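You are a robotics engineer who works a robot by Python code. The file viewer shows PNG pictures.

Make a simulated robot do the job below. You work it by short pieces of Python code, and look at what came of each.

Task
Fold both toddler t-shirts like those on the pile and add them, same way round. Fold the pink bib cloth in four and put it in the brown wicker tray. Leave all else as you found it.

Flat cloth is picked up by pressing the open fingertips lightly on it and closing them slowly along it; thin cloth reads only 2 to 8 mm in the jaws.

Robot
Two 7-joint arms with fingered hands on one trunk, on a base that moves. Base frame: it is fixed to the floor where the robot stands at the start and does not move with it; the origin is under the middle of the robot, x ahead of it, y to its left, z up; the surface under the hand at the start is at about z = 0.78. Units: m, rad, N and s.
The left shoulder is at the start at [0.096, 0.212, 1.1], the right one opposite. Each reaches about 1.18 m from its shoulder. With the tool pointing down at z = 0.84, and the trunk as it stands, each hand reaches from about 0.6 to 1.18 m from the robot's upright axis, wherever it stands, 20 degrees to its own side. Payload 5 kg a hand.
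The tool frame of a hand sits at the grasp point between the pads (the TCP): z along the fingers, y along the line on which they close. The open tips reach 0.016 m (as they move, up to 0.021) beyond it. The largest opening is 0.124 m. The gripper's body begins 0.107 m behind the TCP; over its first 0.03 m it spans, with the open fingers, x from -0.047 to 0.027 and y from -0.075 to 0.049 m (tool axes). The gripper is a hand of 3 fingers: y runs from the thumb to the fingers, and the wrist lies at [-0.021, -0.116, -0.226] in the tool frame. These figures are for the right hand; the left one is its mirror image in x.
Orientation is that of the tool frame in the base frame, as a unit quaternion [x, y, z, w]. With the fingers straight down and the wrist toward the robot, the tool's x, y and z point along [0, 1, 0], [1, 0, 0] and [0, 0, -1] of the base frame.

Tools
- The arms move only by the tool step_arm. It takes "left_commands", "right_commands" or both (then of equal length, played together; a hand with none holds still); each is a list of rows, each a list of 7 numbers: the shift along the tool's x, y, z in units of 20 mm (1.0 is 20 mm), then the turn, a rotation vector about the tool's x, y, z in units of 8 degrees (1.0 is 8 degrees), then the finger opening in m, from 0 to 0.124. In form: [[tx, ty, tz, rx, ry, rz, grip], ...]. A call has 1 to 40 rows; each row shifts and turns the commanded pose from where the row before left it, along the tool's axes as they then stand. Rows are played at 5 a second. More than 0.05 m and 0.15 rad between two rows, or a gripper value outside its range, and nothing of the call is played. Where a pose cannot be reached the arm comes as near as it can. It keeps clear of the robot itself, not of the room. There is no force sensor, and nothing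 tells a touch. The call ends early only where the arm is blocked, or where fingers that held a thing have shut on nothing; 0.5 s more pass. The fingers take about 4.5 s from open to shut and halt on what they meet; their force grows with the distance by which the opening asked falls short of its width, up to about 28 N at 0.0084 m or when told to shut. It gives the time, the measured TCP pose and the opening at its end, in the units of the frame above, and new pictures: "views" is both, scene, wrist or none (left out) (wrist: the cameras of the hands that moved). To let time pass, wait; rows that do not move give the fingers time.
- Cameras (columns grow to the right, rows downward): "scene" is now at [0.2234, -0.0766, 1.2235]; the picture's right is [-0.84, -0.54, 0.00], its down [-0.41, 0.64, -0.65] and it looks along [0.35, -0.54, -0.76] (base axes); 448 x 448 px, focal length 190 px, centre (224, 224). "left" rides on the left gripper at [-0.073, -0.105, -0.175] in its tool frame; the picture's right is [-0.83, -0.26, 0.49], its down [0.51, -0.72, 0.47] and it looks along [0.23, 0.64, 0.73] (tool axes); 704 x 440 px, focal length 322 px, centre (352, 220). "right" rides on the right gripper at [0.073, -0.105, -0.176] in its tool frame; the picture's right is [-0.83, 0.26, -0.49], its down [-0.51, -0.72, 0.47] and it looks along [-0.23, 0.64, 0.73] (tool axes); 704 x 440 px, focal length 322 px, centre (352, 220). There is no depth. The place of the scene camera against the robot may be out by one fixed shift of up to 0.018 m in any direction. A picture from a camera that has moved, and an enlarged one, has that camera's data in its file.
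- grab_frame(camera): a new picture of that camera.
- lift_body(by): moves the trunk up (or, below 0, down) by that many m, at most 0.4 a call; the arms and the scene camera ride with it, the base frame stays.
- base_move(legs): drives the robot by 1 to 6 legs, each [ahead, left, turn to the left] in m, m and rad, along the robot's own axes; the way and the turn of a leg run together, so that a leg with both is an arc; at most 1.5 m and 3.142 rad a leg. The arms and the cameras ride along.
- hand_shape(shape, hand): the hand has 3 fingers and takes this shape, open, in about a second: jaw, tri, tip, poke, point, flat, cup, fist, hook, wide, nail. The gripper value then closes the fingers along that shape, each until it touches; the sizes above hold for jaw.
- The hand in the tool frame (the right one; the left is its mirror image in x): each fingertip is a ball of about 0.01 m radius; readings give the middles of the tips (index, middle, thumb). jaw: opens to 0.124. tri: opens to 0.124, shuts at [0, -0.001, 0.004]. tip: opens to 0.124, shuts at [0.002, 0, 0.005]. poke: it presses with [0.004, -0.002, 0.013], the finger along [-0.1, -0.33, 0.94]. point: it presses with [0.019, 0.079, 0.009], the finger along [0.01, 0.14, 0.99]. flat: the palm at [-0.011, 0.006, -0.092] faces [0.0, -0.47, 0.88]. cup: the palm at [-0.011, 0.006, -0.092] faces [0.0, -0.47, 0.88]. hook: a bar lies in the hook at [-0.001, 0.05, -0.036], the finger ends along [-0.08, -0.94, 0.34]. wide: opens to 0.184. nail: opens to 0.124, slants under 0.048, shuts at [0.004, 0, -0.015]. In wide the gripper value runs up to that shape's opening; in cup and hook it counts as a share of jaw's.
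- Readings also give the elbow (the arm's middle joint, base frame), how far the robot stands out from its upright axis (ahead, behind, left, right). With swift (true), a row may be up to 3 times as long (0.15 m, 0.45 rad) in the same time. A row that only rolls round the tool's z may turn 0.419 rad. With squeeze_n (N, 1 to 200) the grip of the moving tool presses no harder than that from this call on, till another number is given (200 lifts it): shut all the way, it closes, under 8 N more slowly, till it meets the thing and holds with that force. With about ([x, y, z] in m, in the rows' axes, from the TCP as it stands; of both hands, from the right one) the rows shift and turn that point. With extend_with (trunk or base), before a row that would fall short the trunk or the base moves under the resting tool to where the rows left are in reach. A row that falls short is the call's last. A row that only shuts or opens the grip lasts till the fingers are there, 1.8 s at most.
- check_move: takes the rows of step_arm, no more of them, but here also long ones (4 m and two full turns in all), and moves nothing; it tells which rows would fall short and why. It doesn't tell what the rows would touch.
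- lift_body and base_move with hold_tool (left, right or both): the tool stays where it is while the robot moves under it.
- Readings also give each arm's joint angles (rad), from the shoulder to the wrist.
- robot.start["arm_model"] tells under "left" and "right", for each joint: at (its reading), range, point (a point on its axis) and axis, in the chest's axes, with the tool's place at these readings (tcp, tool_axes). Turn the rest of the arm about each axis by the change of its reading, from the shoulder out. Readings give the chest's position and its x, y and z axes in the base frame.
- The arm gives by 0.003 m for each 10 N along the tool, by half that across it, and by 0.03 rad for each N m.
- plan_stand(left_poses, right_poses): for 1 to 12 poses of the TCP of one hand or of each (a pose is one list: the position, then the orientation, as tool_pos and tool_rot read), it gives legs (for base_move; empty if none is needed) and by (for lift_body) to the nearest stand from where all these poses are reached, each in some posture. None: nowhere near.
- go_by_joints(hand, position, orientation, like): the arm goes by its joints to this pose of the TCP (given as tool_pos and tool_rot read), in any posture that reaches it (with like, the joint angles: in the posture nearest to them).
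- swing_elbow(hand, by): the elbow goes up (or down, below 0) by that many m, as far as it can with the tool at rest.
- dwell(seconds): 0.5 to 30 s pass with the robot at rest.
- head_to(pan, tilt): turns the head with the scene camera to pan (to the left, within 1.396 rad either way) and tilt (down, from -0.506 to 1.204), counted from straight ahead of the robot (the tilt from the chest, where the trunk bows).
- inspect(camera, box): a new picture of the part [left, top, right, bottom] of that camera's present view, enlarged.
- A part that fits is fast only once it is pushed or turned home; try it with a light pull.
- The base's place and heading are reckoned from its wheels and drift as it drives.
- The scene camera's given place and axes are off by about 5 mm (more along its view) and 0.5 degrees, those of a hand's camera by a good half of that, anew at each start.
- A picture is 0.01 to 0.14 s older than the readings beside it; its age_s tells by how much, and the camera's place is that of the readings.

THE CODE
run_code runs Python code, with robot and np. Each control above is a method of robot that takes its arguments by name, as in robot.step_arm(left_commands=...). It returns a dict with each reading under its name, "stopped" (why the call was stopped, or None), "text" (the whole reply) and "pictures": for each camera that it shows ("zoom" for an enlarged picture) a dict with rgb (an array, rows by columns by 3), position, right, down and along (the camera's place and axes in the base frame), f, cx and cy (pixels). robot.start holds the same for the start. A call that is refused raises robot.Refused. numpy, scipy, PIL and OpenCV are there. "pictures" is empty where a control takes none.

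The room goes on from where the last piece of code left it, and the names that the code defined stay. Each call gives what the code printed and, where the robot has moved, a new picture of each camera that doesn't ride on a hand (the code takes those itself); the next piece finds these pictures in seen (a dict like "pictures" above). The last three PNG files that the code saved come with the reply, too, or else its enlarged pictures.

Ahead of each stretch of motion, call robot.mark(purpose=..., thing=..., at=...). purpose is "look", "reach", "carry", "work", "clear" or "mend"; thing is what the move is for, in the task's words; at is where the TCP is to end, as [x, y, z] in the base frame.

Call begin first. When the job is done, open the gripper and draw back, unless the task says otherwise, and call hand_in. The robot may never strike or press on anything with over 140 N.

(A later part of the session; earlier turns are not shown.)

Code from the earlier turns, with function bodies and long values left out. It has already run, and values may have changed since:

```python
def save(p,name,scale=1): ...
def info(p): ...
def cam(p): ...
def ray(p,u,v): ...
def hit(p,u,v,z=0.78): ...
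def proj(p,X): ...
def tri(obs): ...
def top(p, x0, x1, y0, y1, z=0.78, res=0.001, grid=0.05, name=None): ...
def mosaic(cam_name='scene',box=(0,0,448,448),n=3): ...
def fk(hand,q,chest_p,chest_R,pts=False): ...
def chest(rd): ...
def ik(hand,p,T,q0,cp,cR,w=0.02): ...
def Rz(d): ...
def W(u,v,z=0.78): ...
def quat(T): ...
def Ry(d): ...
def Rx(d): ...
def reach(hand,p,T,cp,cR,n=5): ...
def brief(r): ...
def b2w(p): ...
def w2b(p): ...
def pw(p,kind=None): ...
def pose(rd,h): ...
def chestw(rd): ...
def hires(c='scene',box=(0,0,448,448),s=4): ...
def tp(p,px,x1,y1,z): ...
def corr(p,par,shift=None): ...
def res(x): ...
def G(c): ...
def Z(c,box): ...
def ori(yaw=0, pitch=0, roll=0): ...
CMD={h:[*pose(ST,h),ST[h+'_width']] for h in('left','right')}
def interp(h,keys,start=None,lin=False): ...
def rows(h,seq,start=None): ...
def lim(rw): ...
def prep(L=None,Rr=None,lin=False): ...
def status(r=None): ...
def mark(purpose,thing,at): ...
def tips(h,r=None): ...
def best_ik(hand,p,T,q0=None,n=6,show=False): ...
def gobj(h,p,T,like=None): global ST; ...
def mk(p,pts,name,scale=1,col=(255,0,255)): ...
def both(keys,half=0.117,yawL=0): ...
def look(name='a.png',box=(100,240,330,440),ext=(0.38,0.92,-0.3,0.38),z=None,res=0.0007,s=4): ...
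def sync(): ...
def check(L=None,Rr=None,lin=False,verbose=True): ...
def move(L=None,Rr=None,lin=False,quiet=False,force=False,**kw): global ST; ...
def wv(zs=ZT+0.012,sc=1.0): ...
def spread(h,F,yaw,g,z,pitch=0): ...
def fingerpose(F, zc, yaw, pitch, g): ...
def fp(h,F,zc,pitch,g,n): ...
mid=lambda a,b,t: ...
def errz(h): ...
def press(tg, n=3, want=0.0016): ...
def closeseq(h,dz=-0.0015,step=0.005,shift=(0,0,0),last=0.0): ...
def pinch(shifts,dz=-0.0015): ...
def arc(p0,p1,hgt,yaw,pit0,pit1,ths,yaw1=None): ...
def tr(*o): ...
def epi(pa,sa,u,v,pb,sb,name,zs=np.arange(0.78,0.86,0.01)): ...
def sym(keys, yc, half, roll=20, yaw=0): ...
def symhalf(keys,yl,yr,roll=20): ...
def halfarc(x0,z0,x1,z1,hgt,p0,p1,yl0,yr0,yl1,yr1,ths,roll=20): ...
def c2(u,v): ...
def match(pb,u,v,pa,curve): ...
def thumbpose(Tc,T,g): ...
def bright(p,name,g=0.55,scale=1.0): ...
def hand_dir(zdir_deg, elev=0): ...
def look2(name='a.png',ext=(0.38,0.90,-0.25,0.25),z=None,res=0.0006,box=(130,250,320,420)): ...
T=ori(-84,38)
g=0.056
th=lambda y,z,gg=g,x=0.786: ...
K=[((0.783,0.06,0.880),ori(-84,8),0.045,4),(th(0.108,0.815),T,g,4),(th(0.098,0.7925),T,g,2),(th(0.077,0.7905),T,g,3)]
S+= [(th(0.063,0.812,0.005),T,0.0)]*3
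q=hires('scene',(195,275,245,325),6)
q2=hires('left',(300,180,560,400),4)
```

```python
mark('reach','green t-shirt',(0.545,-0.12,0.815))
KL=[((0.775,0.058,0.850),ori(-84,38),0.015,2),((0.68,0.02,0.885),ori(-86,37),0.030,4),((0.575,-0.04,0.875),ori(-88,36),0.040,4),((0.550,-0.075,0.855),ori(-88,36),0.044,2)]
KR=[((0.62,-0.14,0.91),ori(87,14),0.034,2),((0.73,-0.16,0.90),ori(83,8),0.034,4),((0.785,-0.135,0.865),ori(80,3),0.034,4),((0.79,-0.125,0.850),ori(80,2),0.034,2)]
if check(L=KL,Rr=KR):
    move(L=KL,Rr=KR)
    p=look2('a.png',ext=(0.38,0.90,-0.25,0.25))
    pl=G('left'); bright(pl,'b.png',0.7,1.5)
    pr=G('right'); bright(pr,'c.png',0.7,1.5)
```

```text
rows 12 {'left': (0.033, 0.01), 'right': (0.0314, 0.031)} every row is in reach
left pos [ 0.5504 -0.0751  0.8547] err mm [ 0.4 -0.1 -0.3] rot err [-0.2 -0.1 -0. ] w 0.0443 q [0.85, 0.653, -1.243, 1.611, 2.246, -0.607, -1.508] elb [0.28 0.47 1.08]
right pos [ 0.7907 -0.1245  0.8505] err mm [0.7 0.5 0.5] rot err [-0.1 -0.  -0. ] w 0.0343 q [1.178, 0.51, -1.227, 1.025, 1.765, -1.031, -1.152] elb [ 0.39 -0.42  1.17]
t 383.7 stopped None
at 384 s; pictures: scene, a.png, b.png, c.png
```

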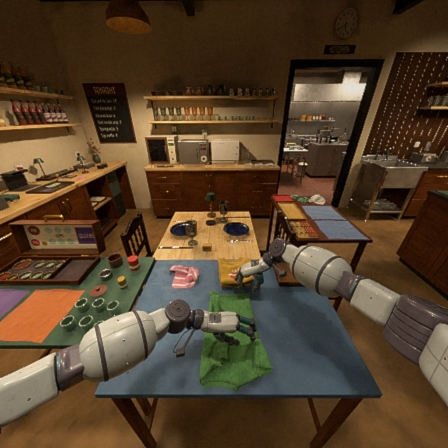

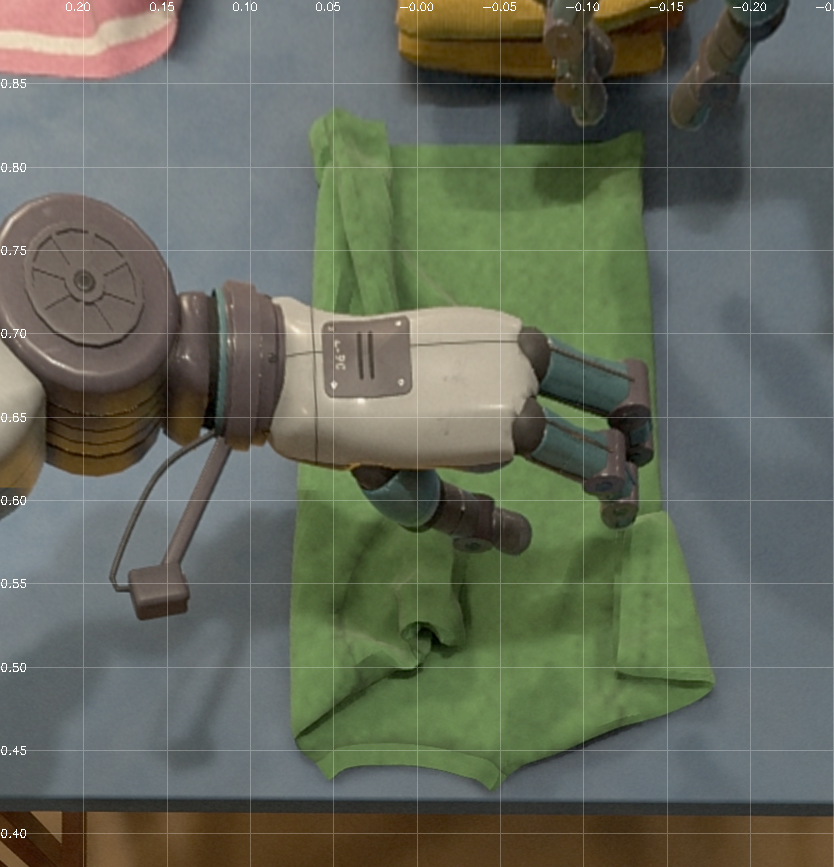

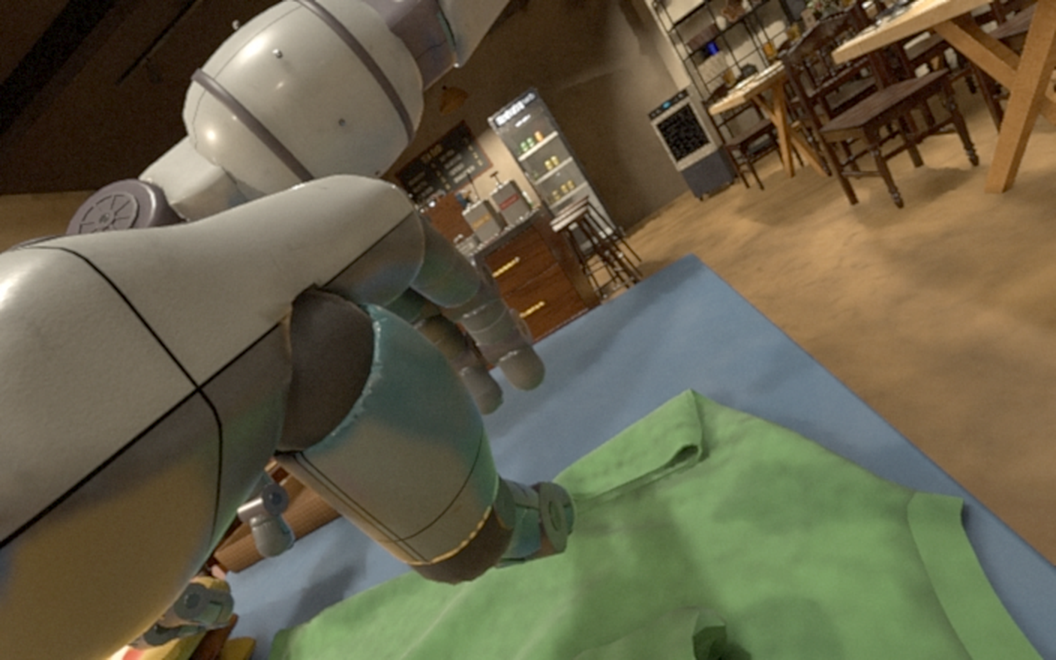

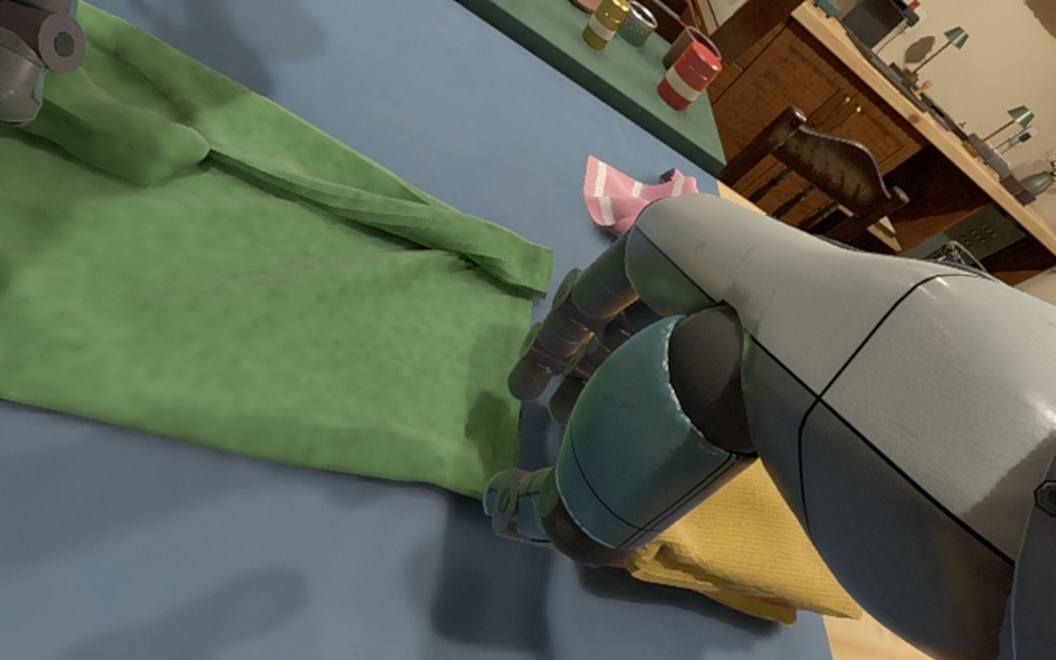

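```python
q2=hires('left',(360,240,500,370),6); bright(q2,'a.png',0.7,1.3)
q3=hires('right',(180,260,380,370),5); bright(q3,'b.png',0.7,1.0)
q=hires('scene',(245,335,280,380),6); bright(q,'c.png',0.6,3.0)
```

```text
at 384 s; pictures: a.png, b.png, c.png
```

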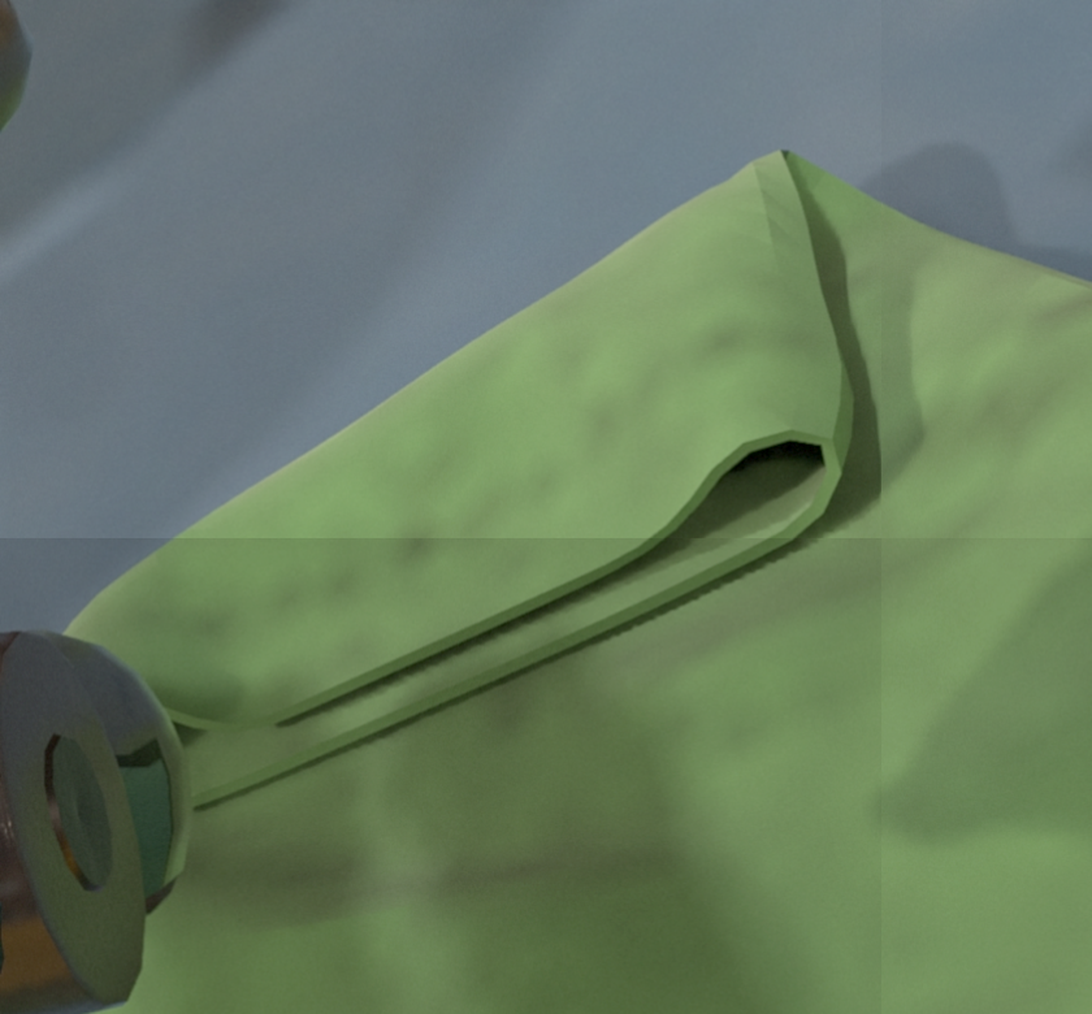

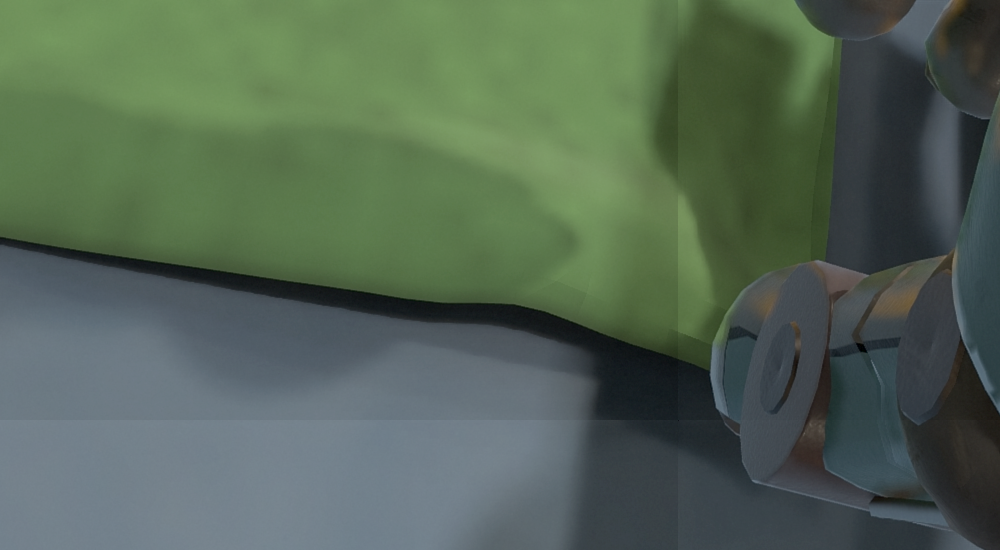

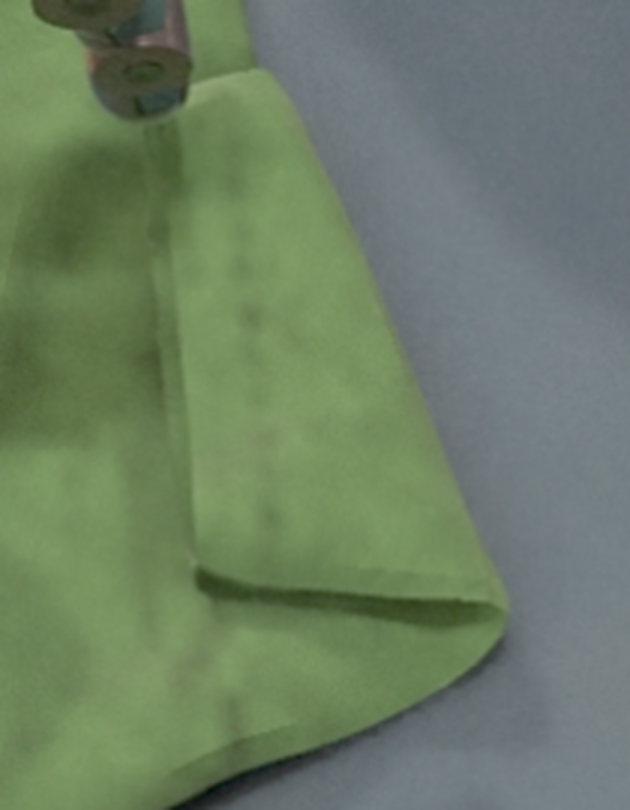

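```python
mark('reach','green t-shirt',(0.537,-0.153,0.795))
move(L=[((0.543,-0.125,0.840),ori(-82,12),0.034,4),((0.537,-0.153,0.808),ori(-76,-6),0.030,4)],
     Rr=[((0.785,-0.140,0.850),ori(81,14),0.040,4),((0.775,-0.150,0.850),ori(82,28),0.050,4)],quiet=True)
press({'left':(0.537,-0.153,0.7945)},2)
pl=G('left'); bright(pl,'b.png',0.7,1.5)
pinch({'left':(-0.0015,0.006,0)},dz=-0.001)
q=hires('scene',(235,320,295,385),6); bright(q,'a.png',0.6,2.0)
pl=G('left'); bright(pl,'c.png',0.7,1.5)
```

```text
{'left': (np.float64(0.7945), np.float64(-0.4))}
{'left': (np.float64(0.792), np.float64(1.8))}
left pos [ 0.5354 -0.1476  0.7921] err mm [-0.1 -0.6  1.1] rot err [-0.1  0.1 -0.1] w 0.0062 q [1.37, 0.344, -1.894, 1.635, 1.117, -0.639, 0.141] elb [0.44 0.34 1.21]
right pos [ 0.7754 -0.1502  0.8506] err mm [ 0.4 -0.2  0.6] rot err [ 0.2 -0.1  0. ] w 0.0494 q [0.99, 0.532, -0.935, 0.901, 2.157, -1.14, -1.621] elb [ 0.35 -0.43  1.11]
t 392.5 stopped None
left [[-0.0094, 0.0108, 0.0032], [0.0151, 0.0077, 0.0019], [-0.0012, -0.0053, -0.0004]]
at 393 s; pictures: scene, b.png, a.png, c.png
```

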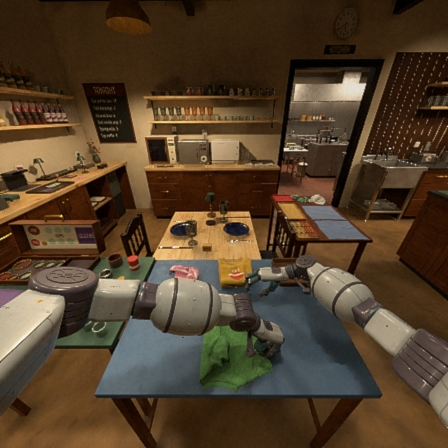

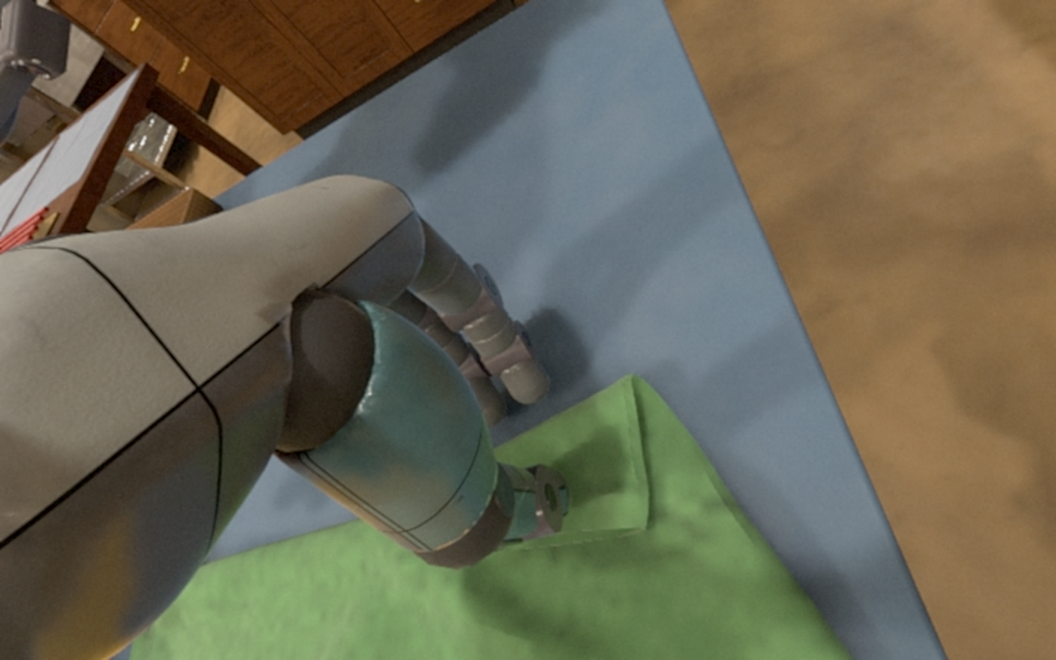

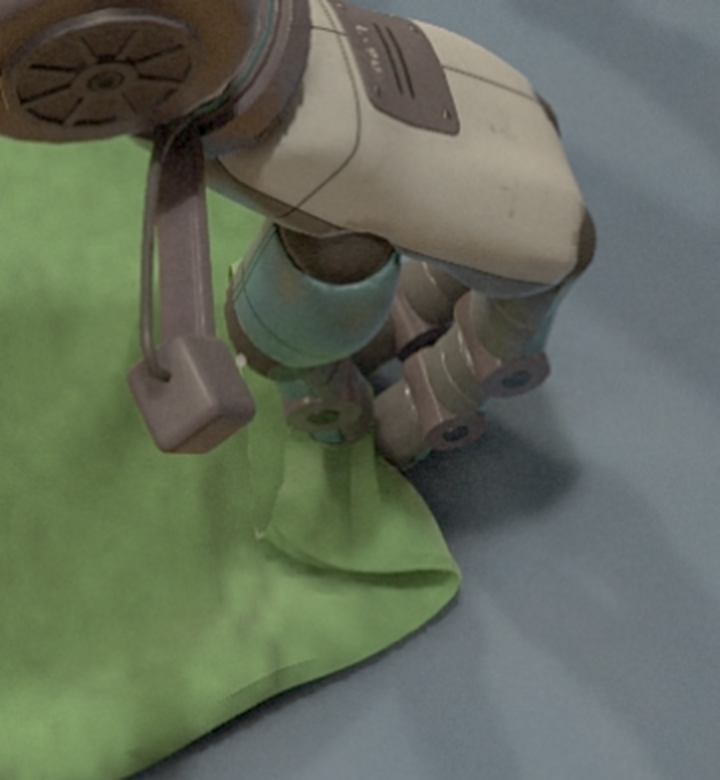

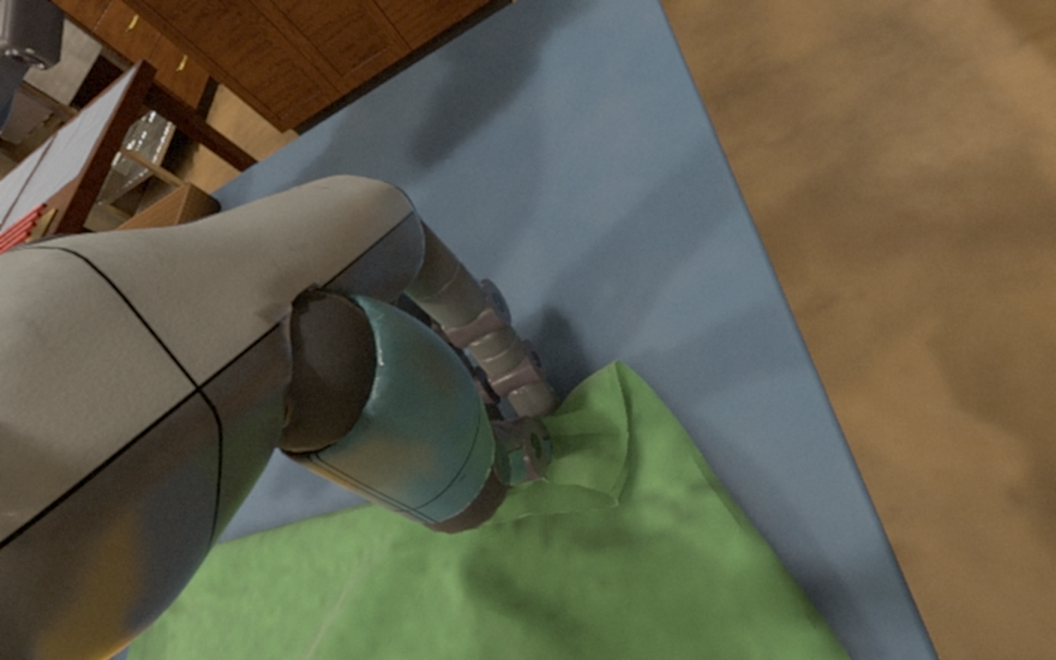

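```python
mark('work','green t-shirt',(0.535,-0.085,0.860))
move(L=[((0.535,-0.140,0.820),ori(-78,-2),0.0,3),((0.535,-0.118,0.848),ori(-81,6),0.0,3),((0.535,-0.085,0.860),ori(-85,15),0.0,3)])
p=look2('a.png',ext=(0.38,0.90,-0.25,0.25))
pl=G('left'); bright(pl,'b.png',0.7,1.5)
pr=G('right'); bright(pr,'c.png',0.7,1.5)
```

```text
left pos [ 0.5349 -0.0848  0.8597] err mm [-0.1  0.2 -0.3] rot err [-0.1  0.2  0.1] w 0.0008 q [1.377, 0.62, -1.862, 1.773, 1.742, -0.318, -0.667] elb [0.39 0.46 1.23]
right pos [ 0.7753 -0.1497  0.8502] err mm [0.3 0.3 0.2] rot err [ 0.2 -0.1 -0.1] w 0.0494 q [0.988, 0.531, -0.935, 0.897, 2.157, -1.141, -1.621] elb [ 0.35 -0.43  1.11]
t 394.9 stopped None
at 395 s; pictures: scene, a.png, b.png, c.png
```

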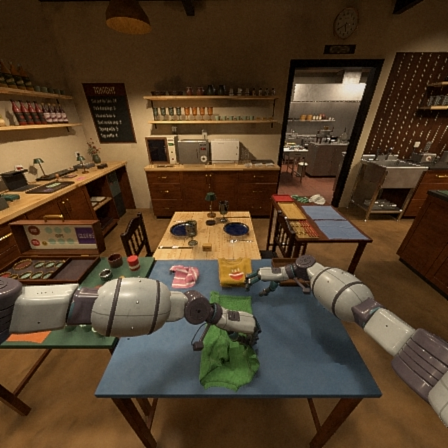

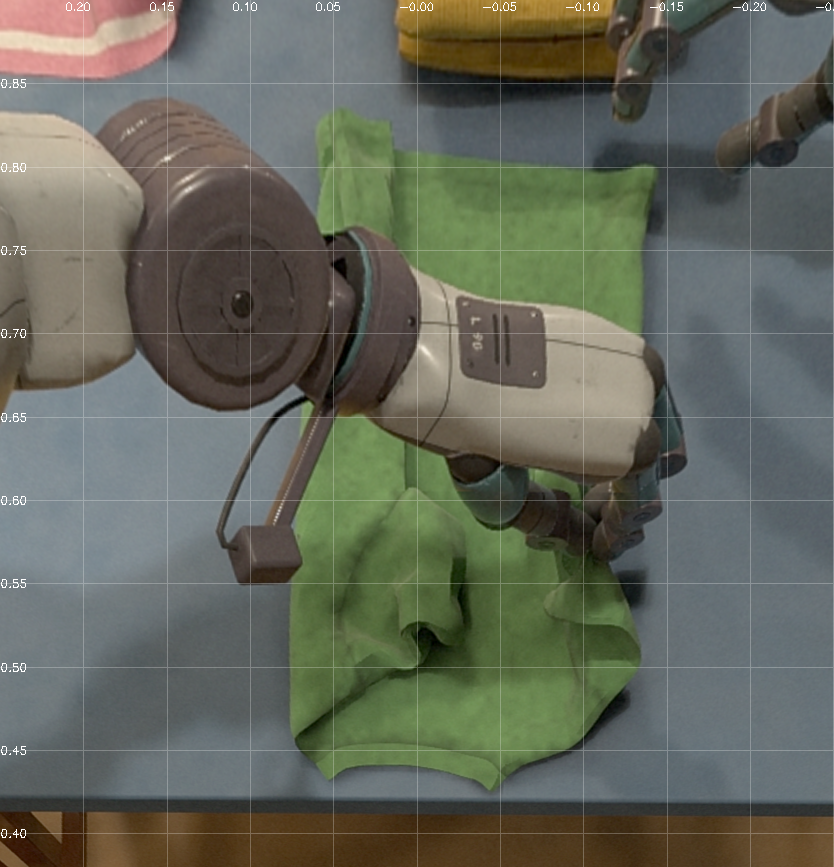

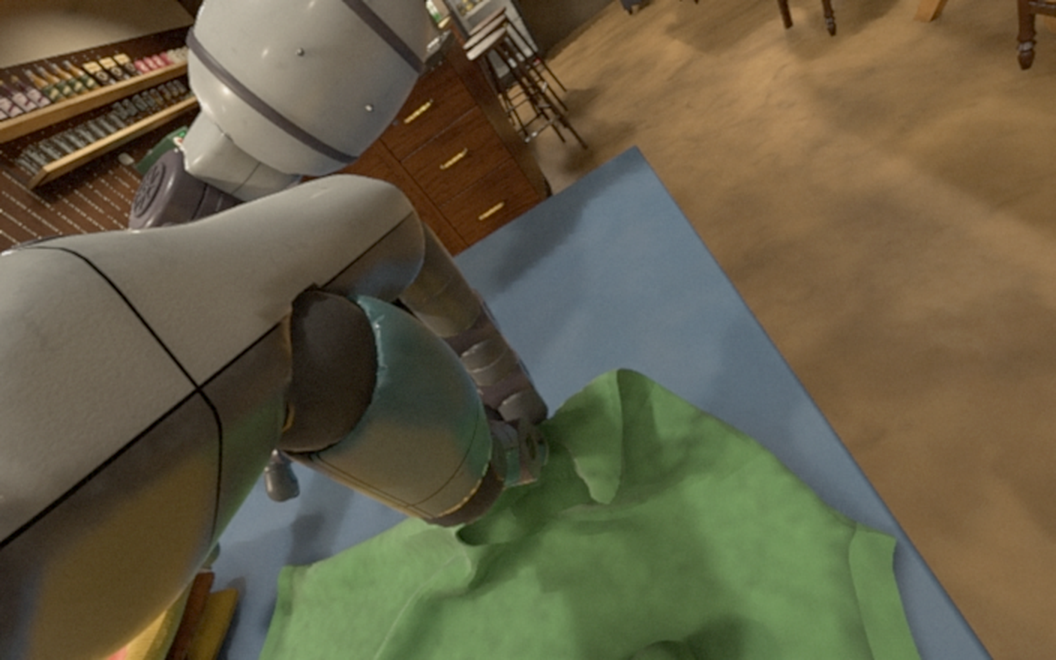

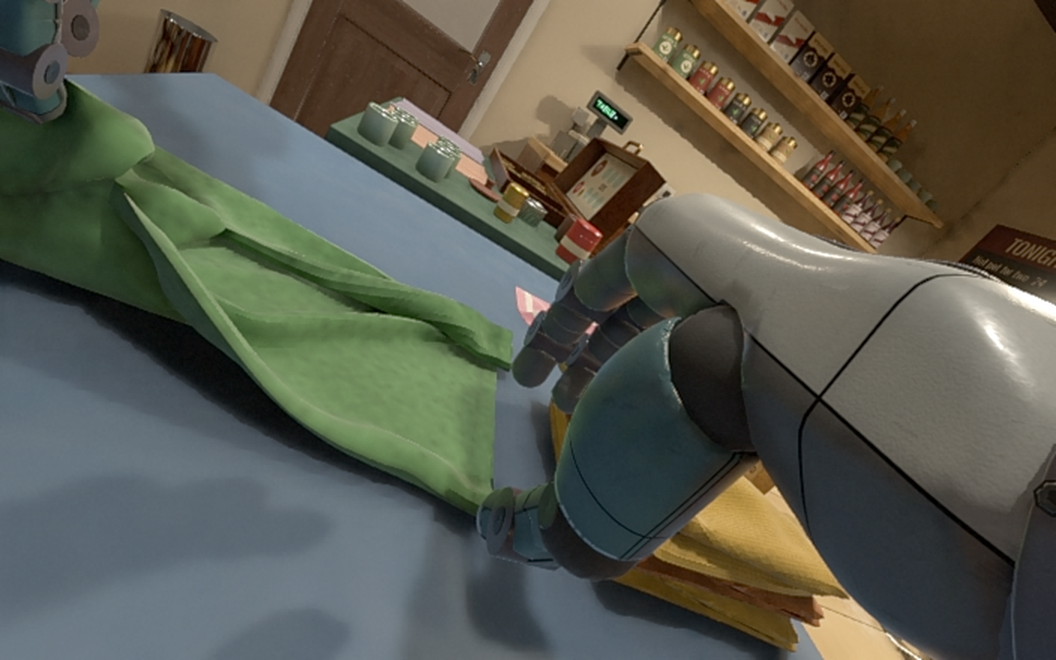

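```python
TR=ori(84,36)
thr=lambda x,y,z,g=0.05,T=None: thumbpose((x,y,z),TR if T is None else T,g)
mark('work','green t-shirt',(0.537,-0.015,0.826))
KL=[((0.536,-0.050,0.853),ori(-89,26),0.0,3),((0.537,-0.025,0.838),ori(-92,33),0.0,3),((0.537,-0.015,0.826),ori(-93,36),0.0,2)]
KR=[(thr(0.745,-0.175,0.822),ori(83,32),0.05,3),(thr(0.715,-0.170,0.812),TR,0.05,3),(thr(0.70,-0.165,0.806),TR,0.05,2)]
if check(L=KL,Rr=KR):
    move(L=KL,Rr=KR)
    p=look2('a.png',ext=(0.38,0.90,-0.25,0.25))
    pl=G('left'); bright(pl,'b.png',0.7,1.5)
    pr=G('right'); bright(pr,'c.png',0.7,1.5)
```

```text
rows 8 {'left': (0.0129, 0.068), 'right': (0.0112, 0.024)} every row is in reach
left pos [ 0.5378 -0.0151  0.8259] err mm [ 0.8 -0.1 -0.1] rot err [ 0.1 -0.   0. ] w 0.0005 q [0.846, 0.71, -1.262, 1.545, 2.379, -0.759, -1.689] elb [0.27 0.5  1.09]
right pos [ 0.7034 -0.1388  0.8295] err mm [ 0.6 -0.6  0.2] rot err [-0.2 -0.1 -0.1] w 0.0494 q [0.822, 0.602, -0.866, 1.073, 2.262, -1.122, -1.703] elb [ 0.29 -0.46  1.07]
t 397.3 stopped None
at 398 s; pictures: scene, a.png, b.png, c.png
```

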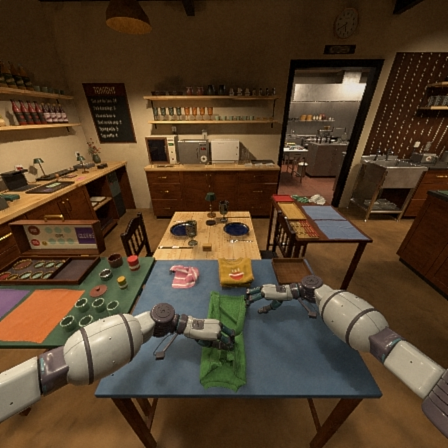

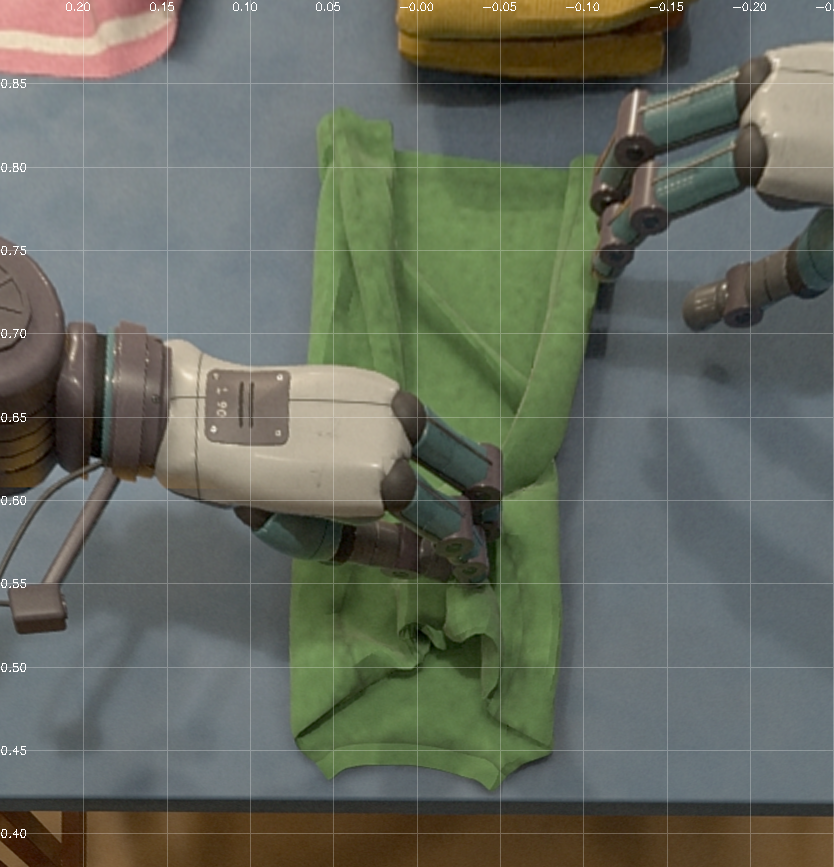

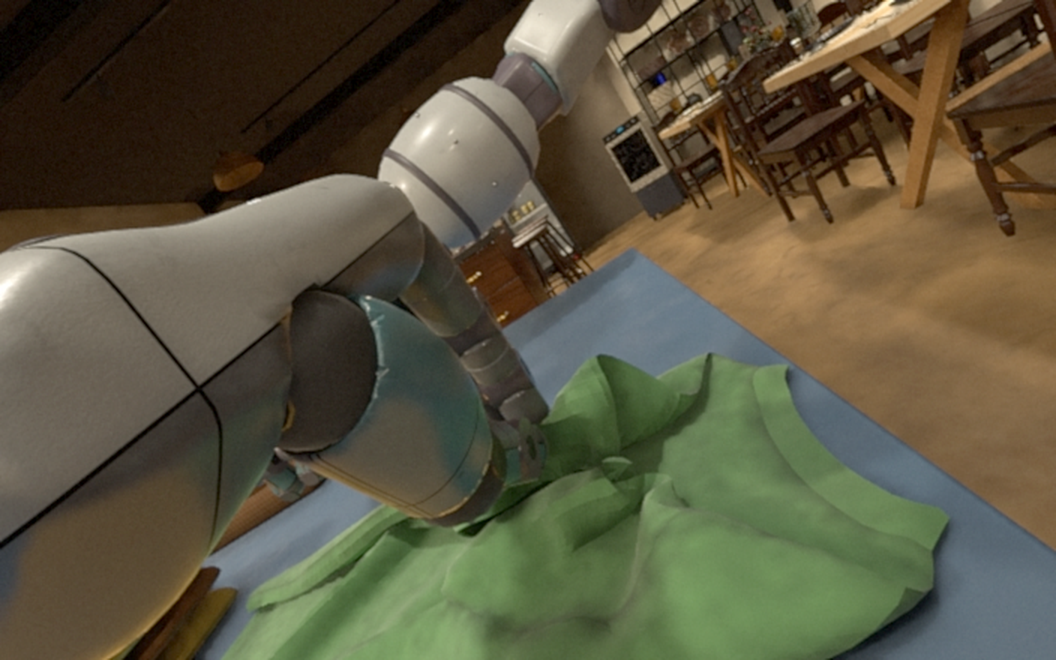

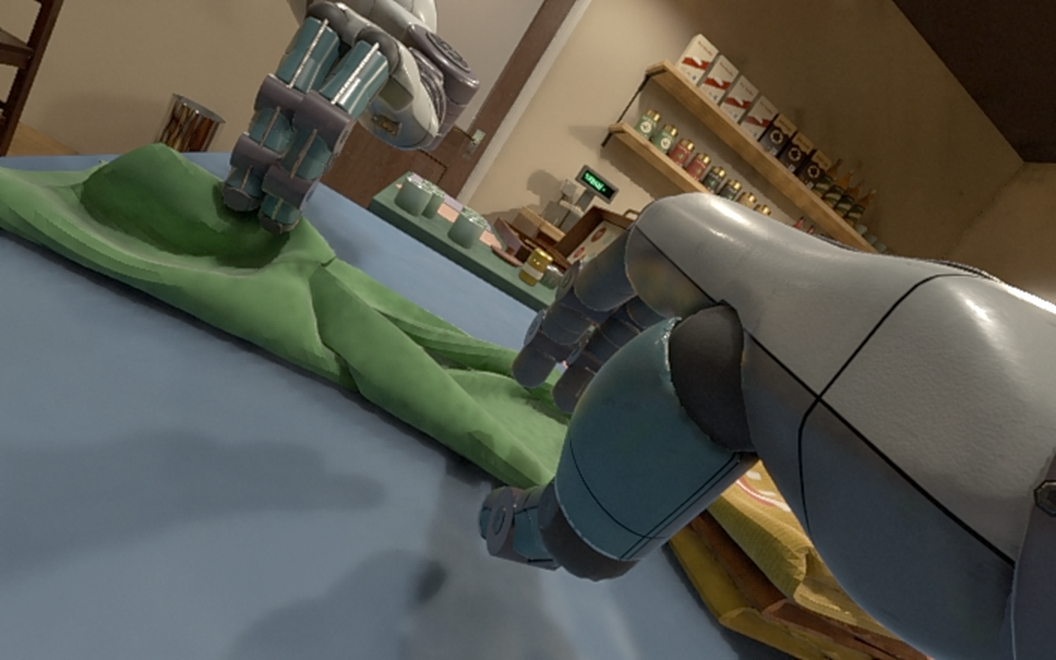

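```python
q2=hires('left',(150,320,300,430),6); bright(q2,'a.png',0.6,1.2)
q=hires('scene',(225,285,260,330),6); bright(q,'b.png',0.6,3.5)
```

```text
at 398 s; pictures: a.png, b.png
```

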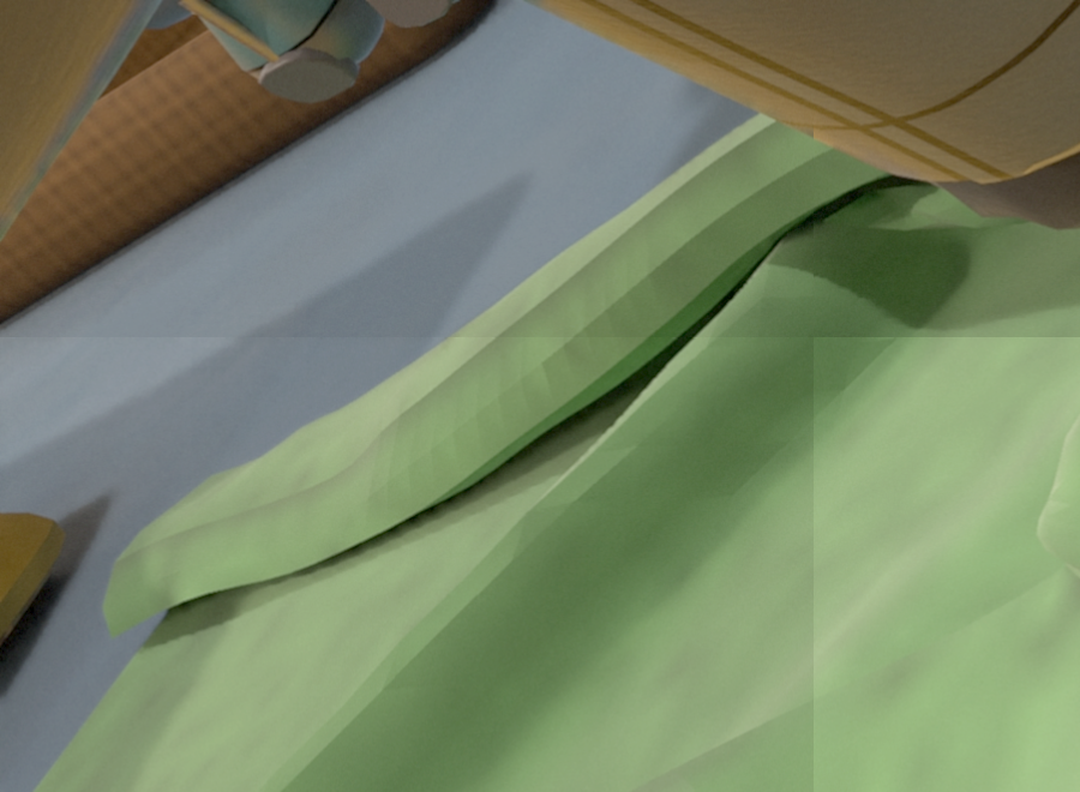

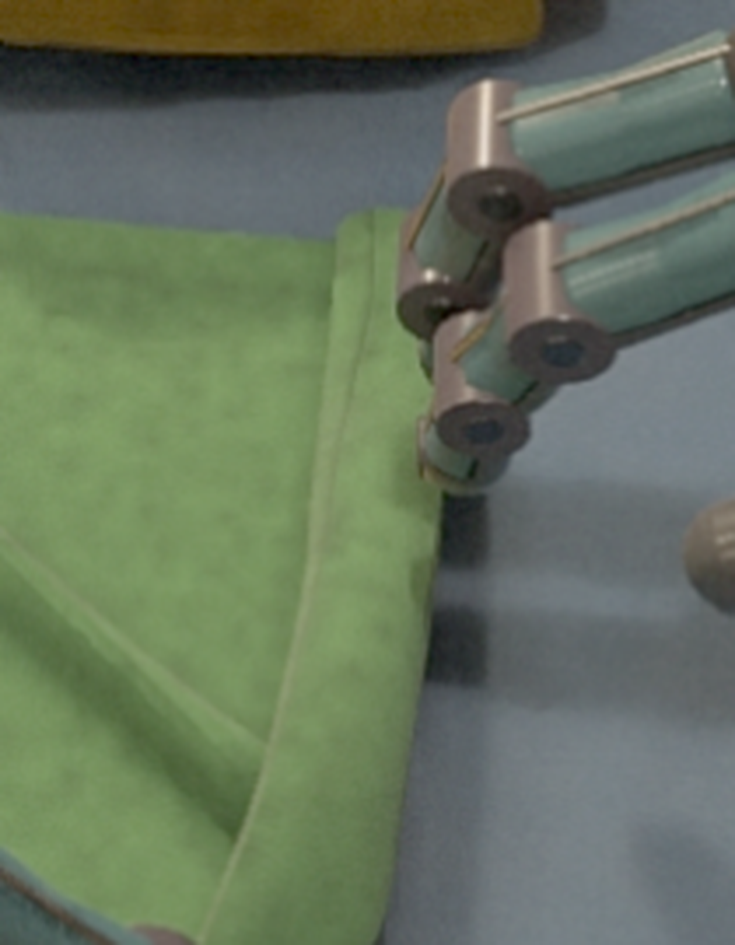

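```python
mark('work','green t-shirt',thr(0.792,-0.090,0.798))
move(Rr=[(thr(0.745,-0.130,0.822),TR,0.05,3),(thr(0.774,-0.103,0.814),TR,0.05,3),(thr(0.775,-0.102,0.7975),TR,0.05,2)])
move(Rr=[(thr(0.792,-0.090,0.7975),TR,0.05,3)])
q=hires('scene',(195,280,265,390),6); bright(q,'b.png',0.6,1.6)
```

```text
left pos [ 0.5377 -0.015   0.8262] err mm [0.7 0.  0.2] rot err [ 0.1 -0.   0. ] w 0.0005 q [0.845, 0.71, -1.264, 1.543, 2.379, -0.759, -1.689] elb [0.27 0.5  1.09]
right pos [ 0.7774 -0.0753  0.8211] err mm [-0.4 -0.1  0.3] rot err [-0.  -0.1 -0.1] w 0.0494 q [0.969, 0.374, -0.885, 0.714, 2.225, -1.194, -1.778] elb [ 0.36 -0.36  1.09]
t 399.9 stopped None
left pos [ 0.5377 -0.015   0.8259] err mm [ 0.7  0.  -0.1] rot err [ 0.1 -0.   0. ] w 0.0005 q [0.845, 0.71, -1.264, 1.543, 2.379, -0.759, -1.689] elb [0.27 0.5  1.09]
right pos [ 0.7945 -0.0622  0.8209] err mm [-0.4  1.   0.1] rot err [-0.  -0.1 -0.1] w 0.0497 q [1.012, 0.309, -0.88, 0.595, 2.217, -1.225, -1.813] elb [ 0.38 -0.33  1.1 ]
t 401.0 stopped None
at 401 s; pictures: scene, b.png
```

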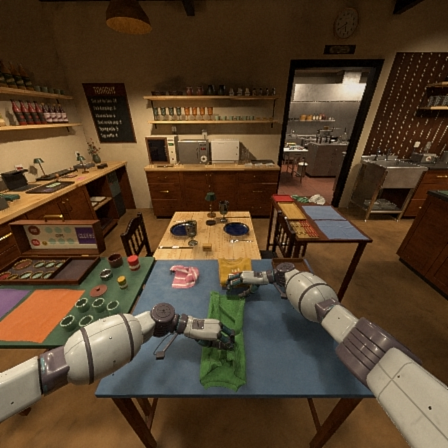

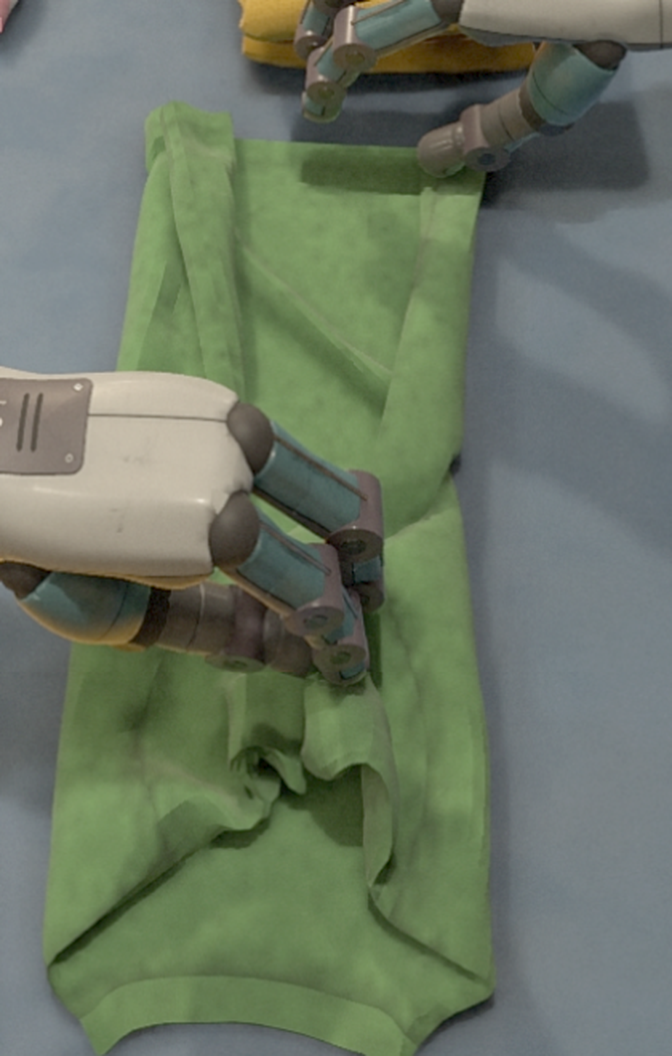

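```python
mark('clear','green t-shirt',(0.50,0.09,0.89))
pR=CMD['right'][0].copy()
KL=[((0.537,-0.012,0.826),ori(-93,36),0.016,2),((0.537,-0.002,0.836),ori(-93,36),0.028,2),((0.535,0.022,0.866),ori(-88,30),0.028,2),((0.505,0.085,0.890),ori(-50,8),0.012,6)]
KR=[(pR+[0,0,0.012],TR,0.05,2),(pR+[-0.02,-0.01,0.04],ori(80,33),0.045,2),(pR+[-0.07,-0.03,0.065],ori(72,27),0.035,2),((0.540,-0.110,0.895),ori(42,8),0.012,6)]
if check(L=KL,Rr=KR):
    move(L=KL,Rr=KR)
    p=look2('a.png',ext=(0.38,0.90,-0.25,0.25))
    pl=G('left'); bright(pl,'b.png',0.7,1.5)
    pr=G('right'); bright(pr,'c.png',0.7,1.5)
```

```text
rows 12 {'left': (0.0198, 0.127), 'right': (0.0343, 0.103)} every row is in reach
left pos [0.5052 0.0845 0.8899] err mm [ 0.2 -0.5 -0.1] rot err [-0.3 -0.1  0.2] w 0.0143 q [1.07, 1.009, -1.513, 2.149, 0.63, -0.63, 0.548] elb [0.24 0.6  1.21]
right pos [ 0.5392 -0.1098  0.8954] err mm [-0.8  0.2  0.4] rot err [ 0.1 -0.3 -0.1] w 0.0159 q [0.82, 0.983, -1.18, 2.119, 0.637, -0.761, 0.494] elb [ 0.21 -0.59  1.16]
t 404.1 stopped None
at 404 s; pictures: scene, a.png, b.png, c.png
```

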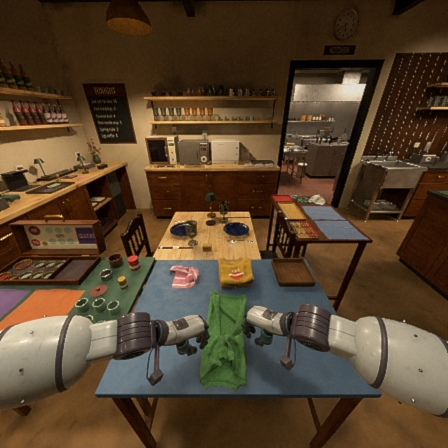

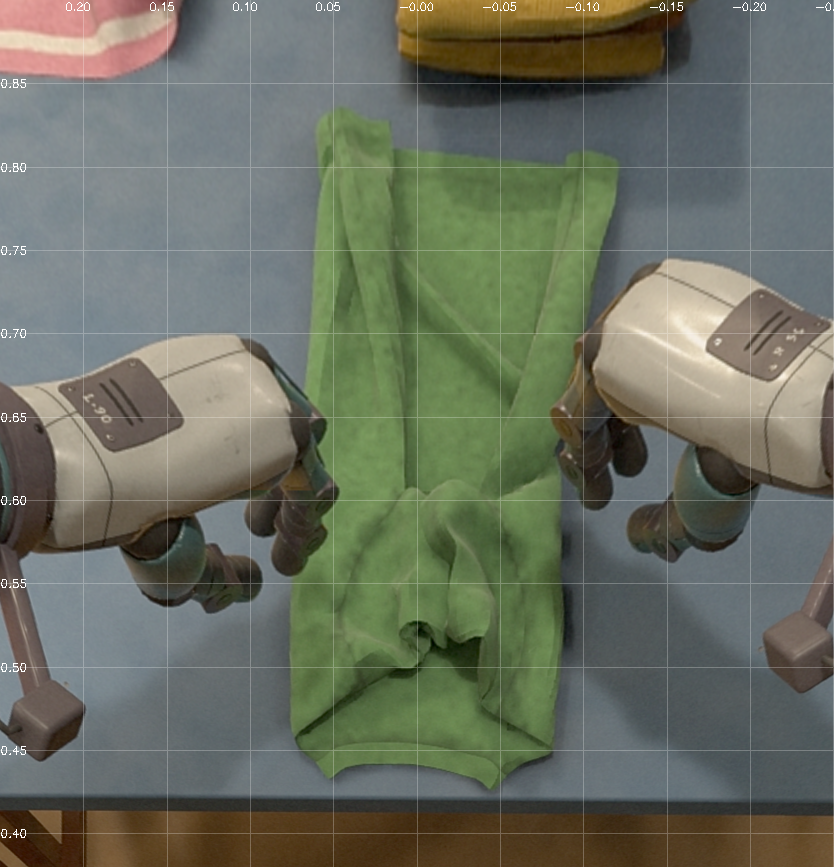

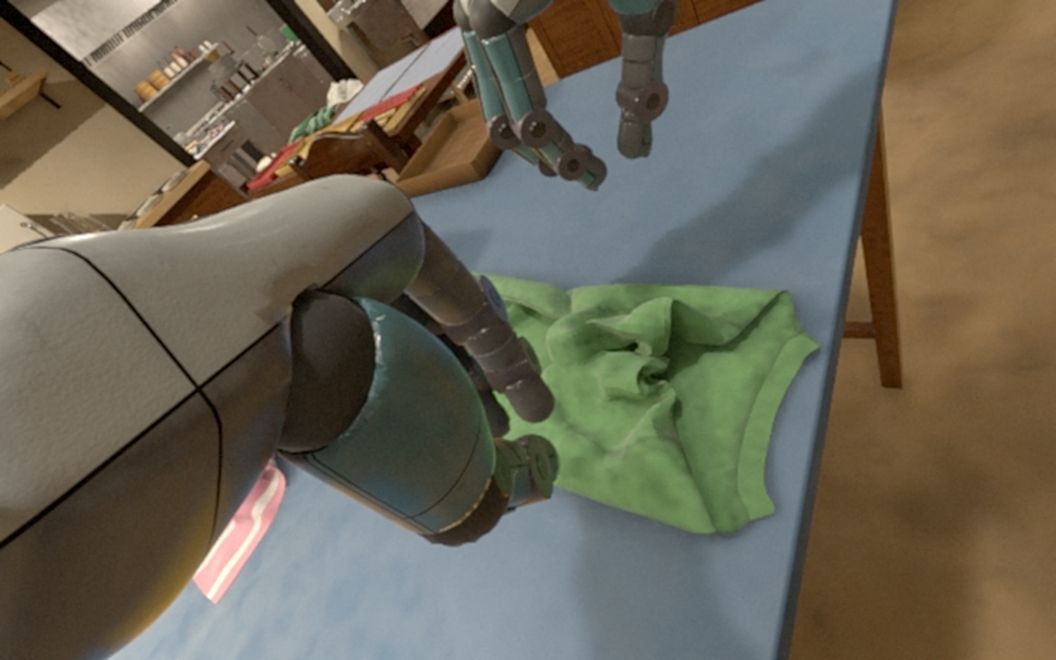

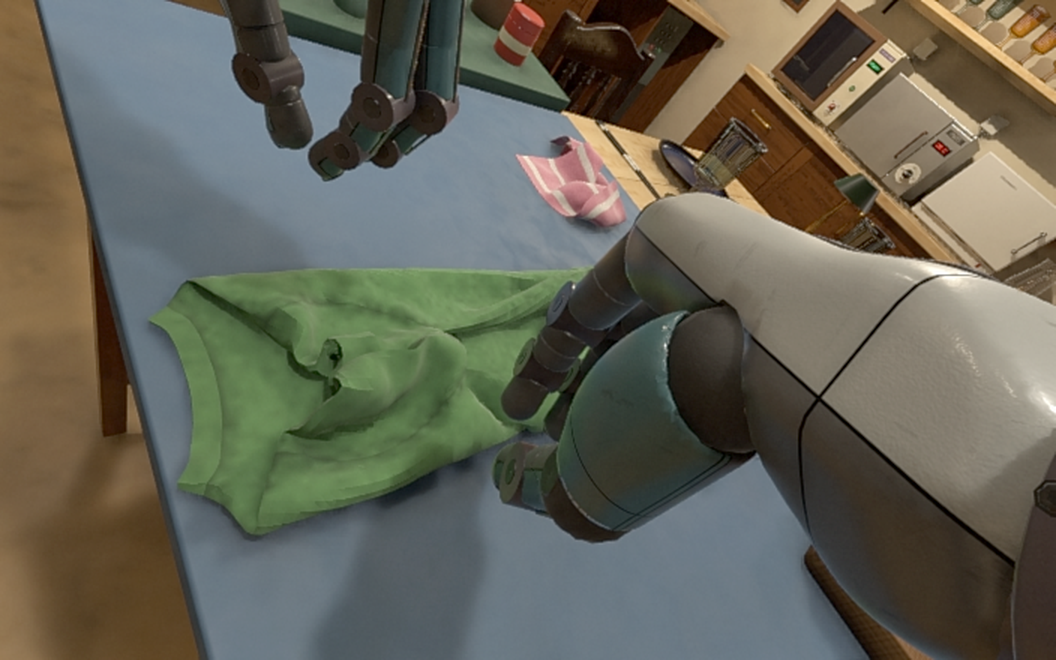

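```python
mark('reach','green t-shirt',(0.495,-0.005,0.797))
move(L=[((0.497,0.064,0.840),ori(-30,2),0.004,3),((0.497,0.057,0.806),ori(-26,0),0.0,3)],
     Rr=[((0.500,-0.078,0.845),ori(30,2),0.004,3),((0.490,-0.067,0.811),ori(26,0),0.0,3)],quiet=True)
press({'left':(0.497,0.057,0.7955),'right':(0.490,-0.067,0.7995)},2)
zl=CMD['left'][0][2]; zr=CMD['right'][0][2]
mark('work','green t-shirt',(0.44,-0.025,0.797))
move(L=[((0.439,0.036,zl),ori(-23,0),0.0,6)],Rr=[((0.439,-0.088,zr),ori(29,0),0.0,6)])
p=look2('a.png',ext=(0.33,0.85,-0.25,0.25))
bright(p,'b.png',0.7,1.2)
```

```text
{'left': (np.float64(0.7955), np.float64(0.0)), 'right': (np.float64(0.7995), np.float64(-0.6))}
{'left': (np.float64(0.793), np.float64(0.8)), 'right': (np.float64(0.797), np.float64(0.5))}
{'left': (np.float64(0.793), np.float64(0.6)), 'right': (np.float64(0.7945), np.float64(2.5))}
{'left': (np.float64(0.7905), np.float64(2.8)), 'right': (np.float64(0.7945), np.float64(2.5))}
left pos [0.44   0.0351 0.7941] err mm [ 1.  -0.9  3.6] rot err [-0.2 -0.2 -0.1] w 0.0 q [0.768, 0.787, -1.431, 2.155, 0.154, -1.138, 1.112] elb [0.23 0.52 1.08]
right pos [ 0.4399 -0.0873  0.7983] err mm [0.9 0.7 3.8] rot err [ 0.1 -0.4  0.1] w 0.0 q [0.578, 0.88, -1.189, 2.176, 0.25, -1.014, 0.831] elb [ 0.16 -0.56  1.08]
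t 411.0 stopped None
at 412 s; pictures: scene, a.png, b.png
```

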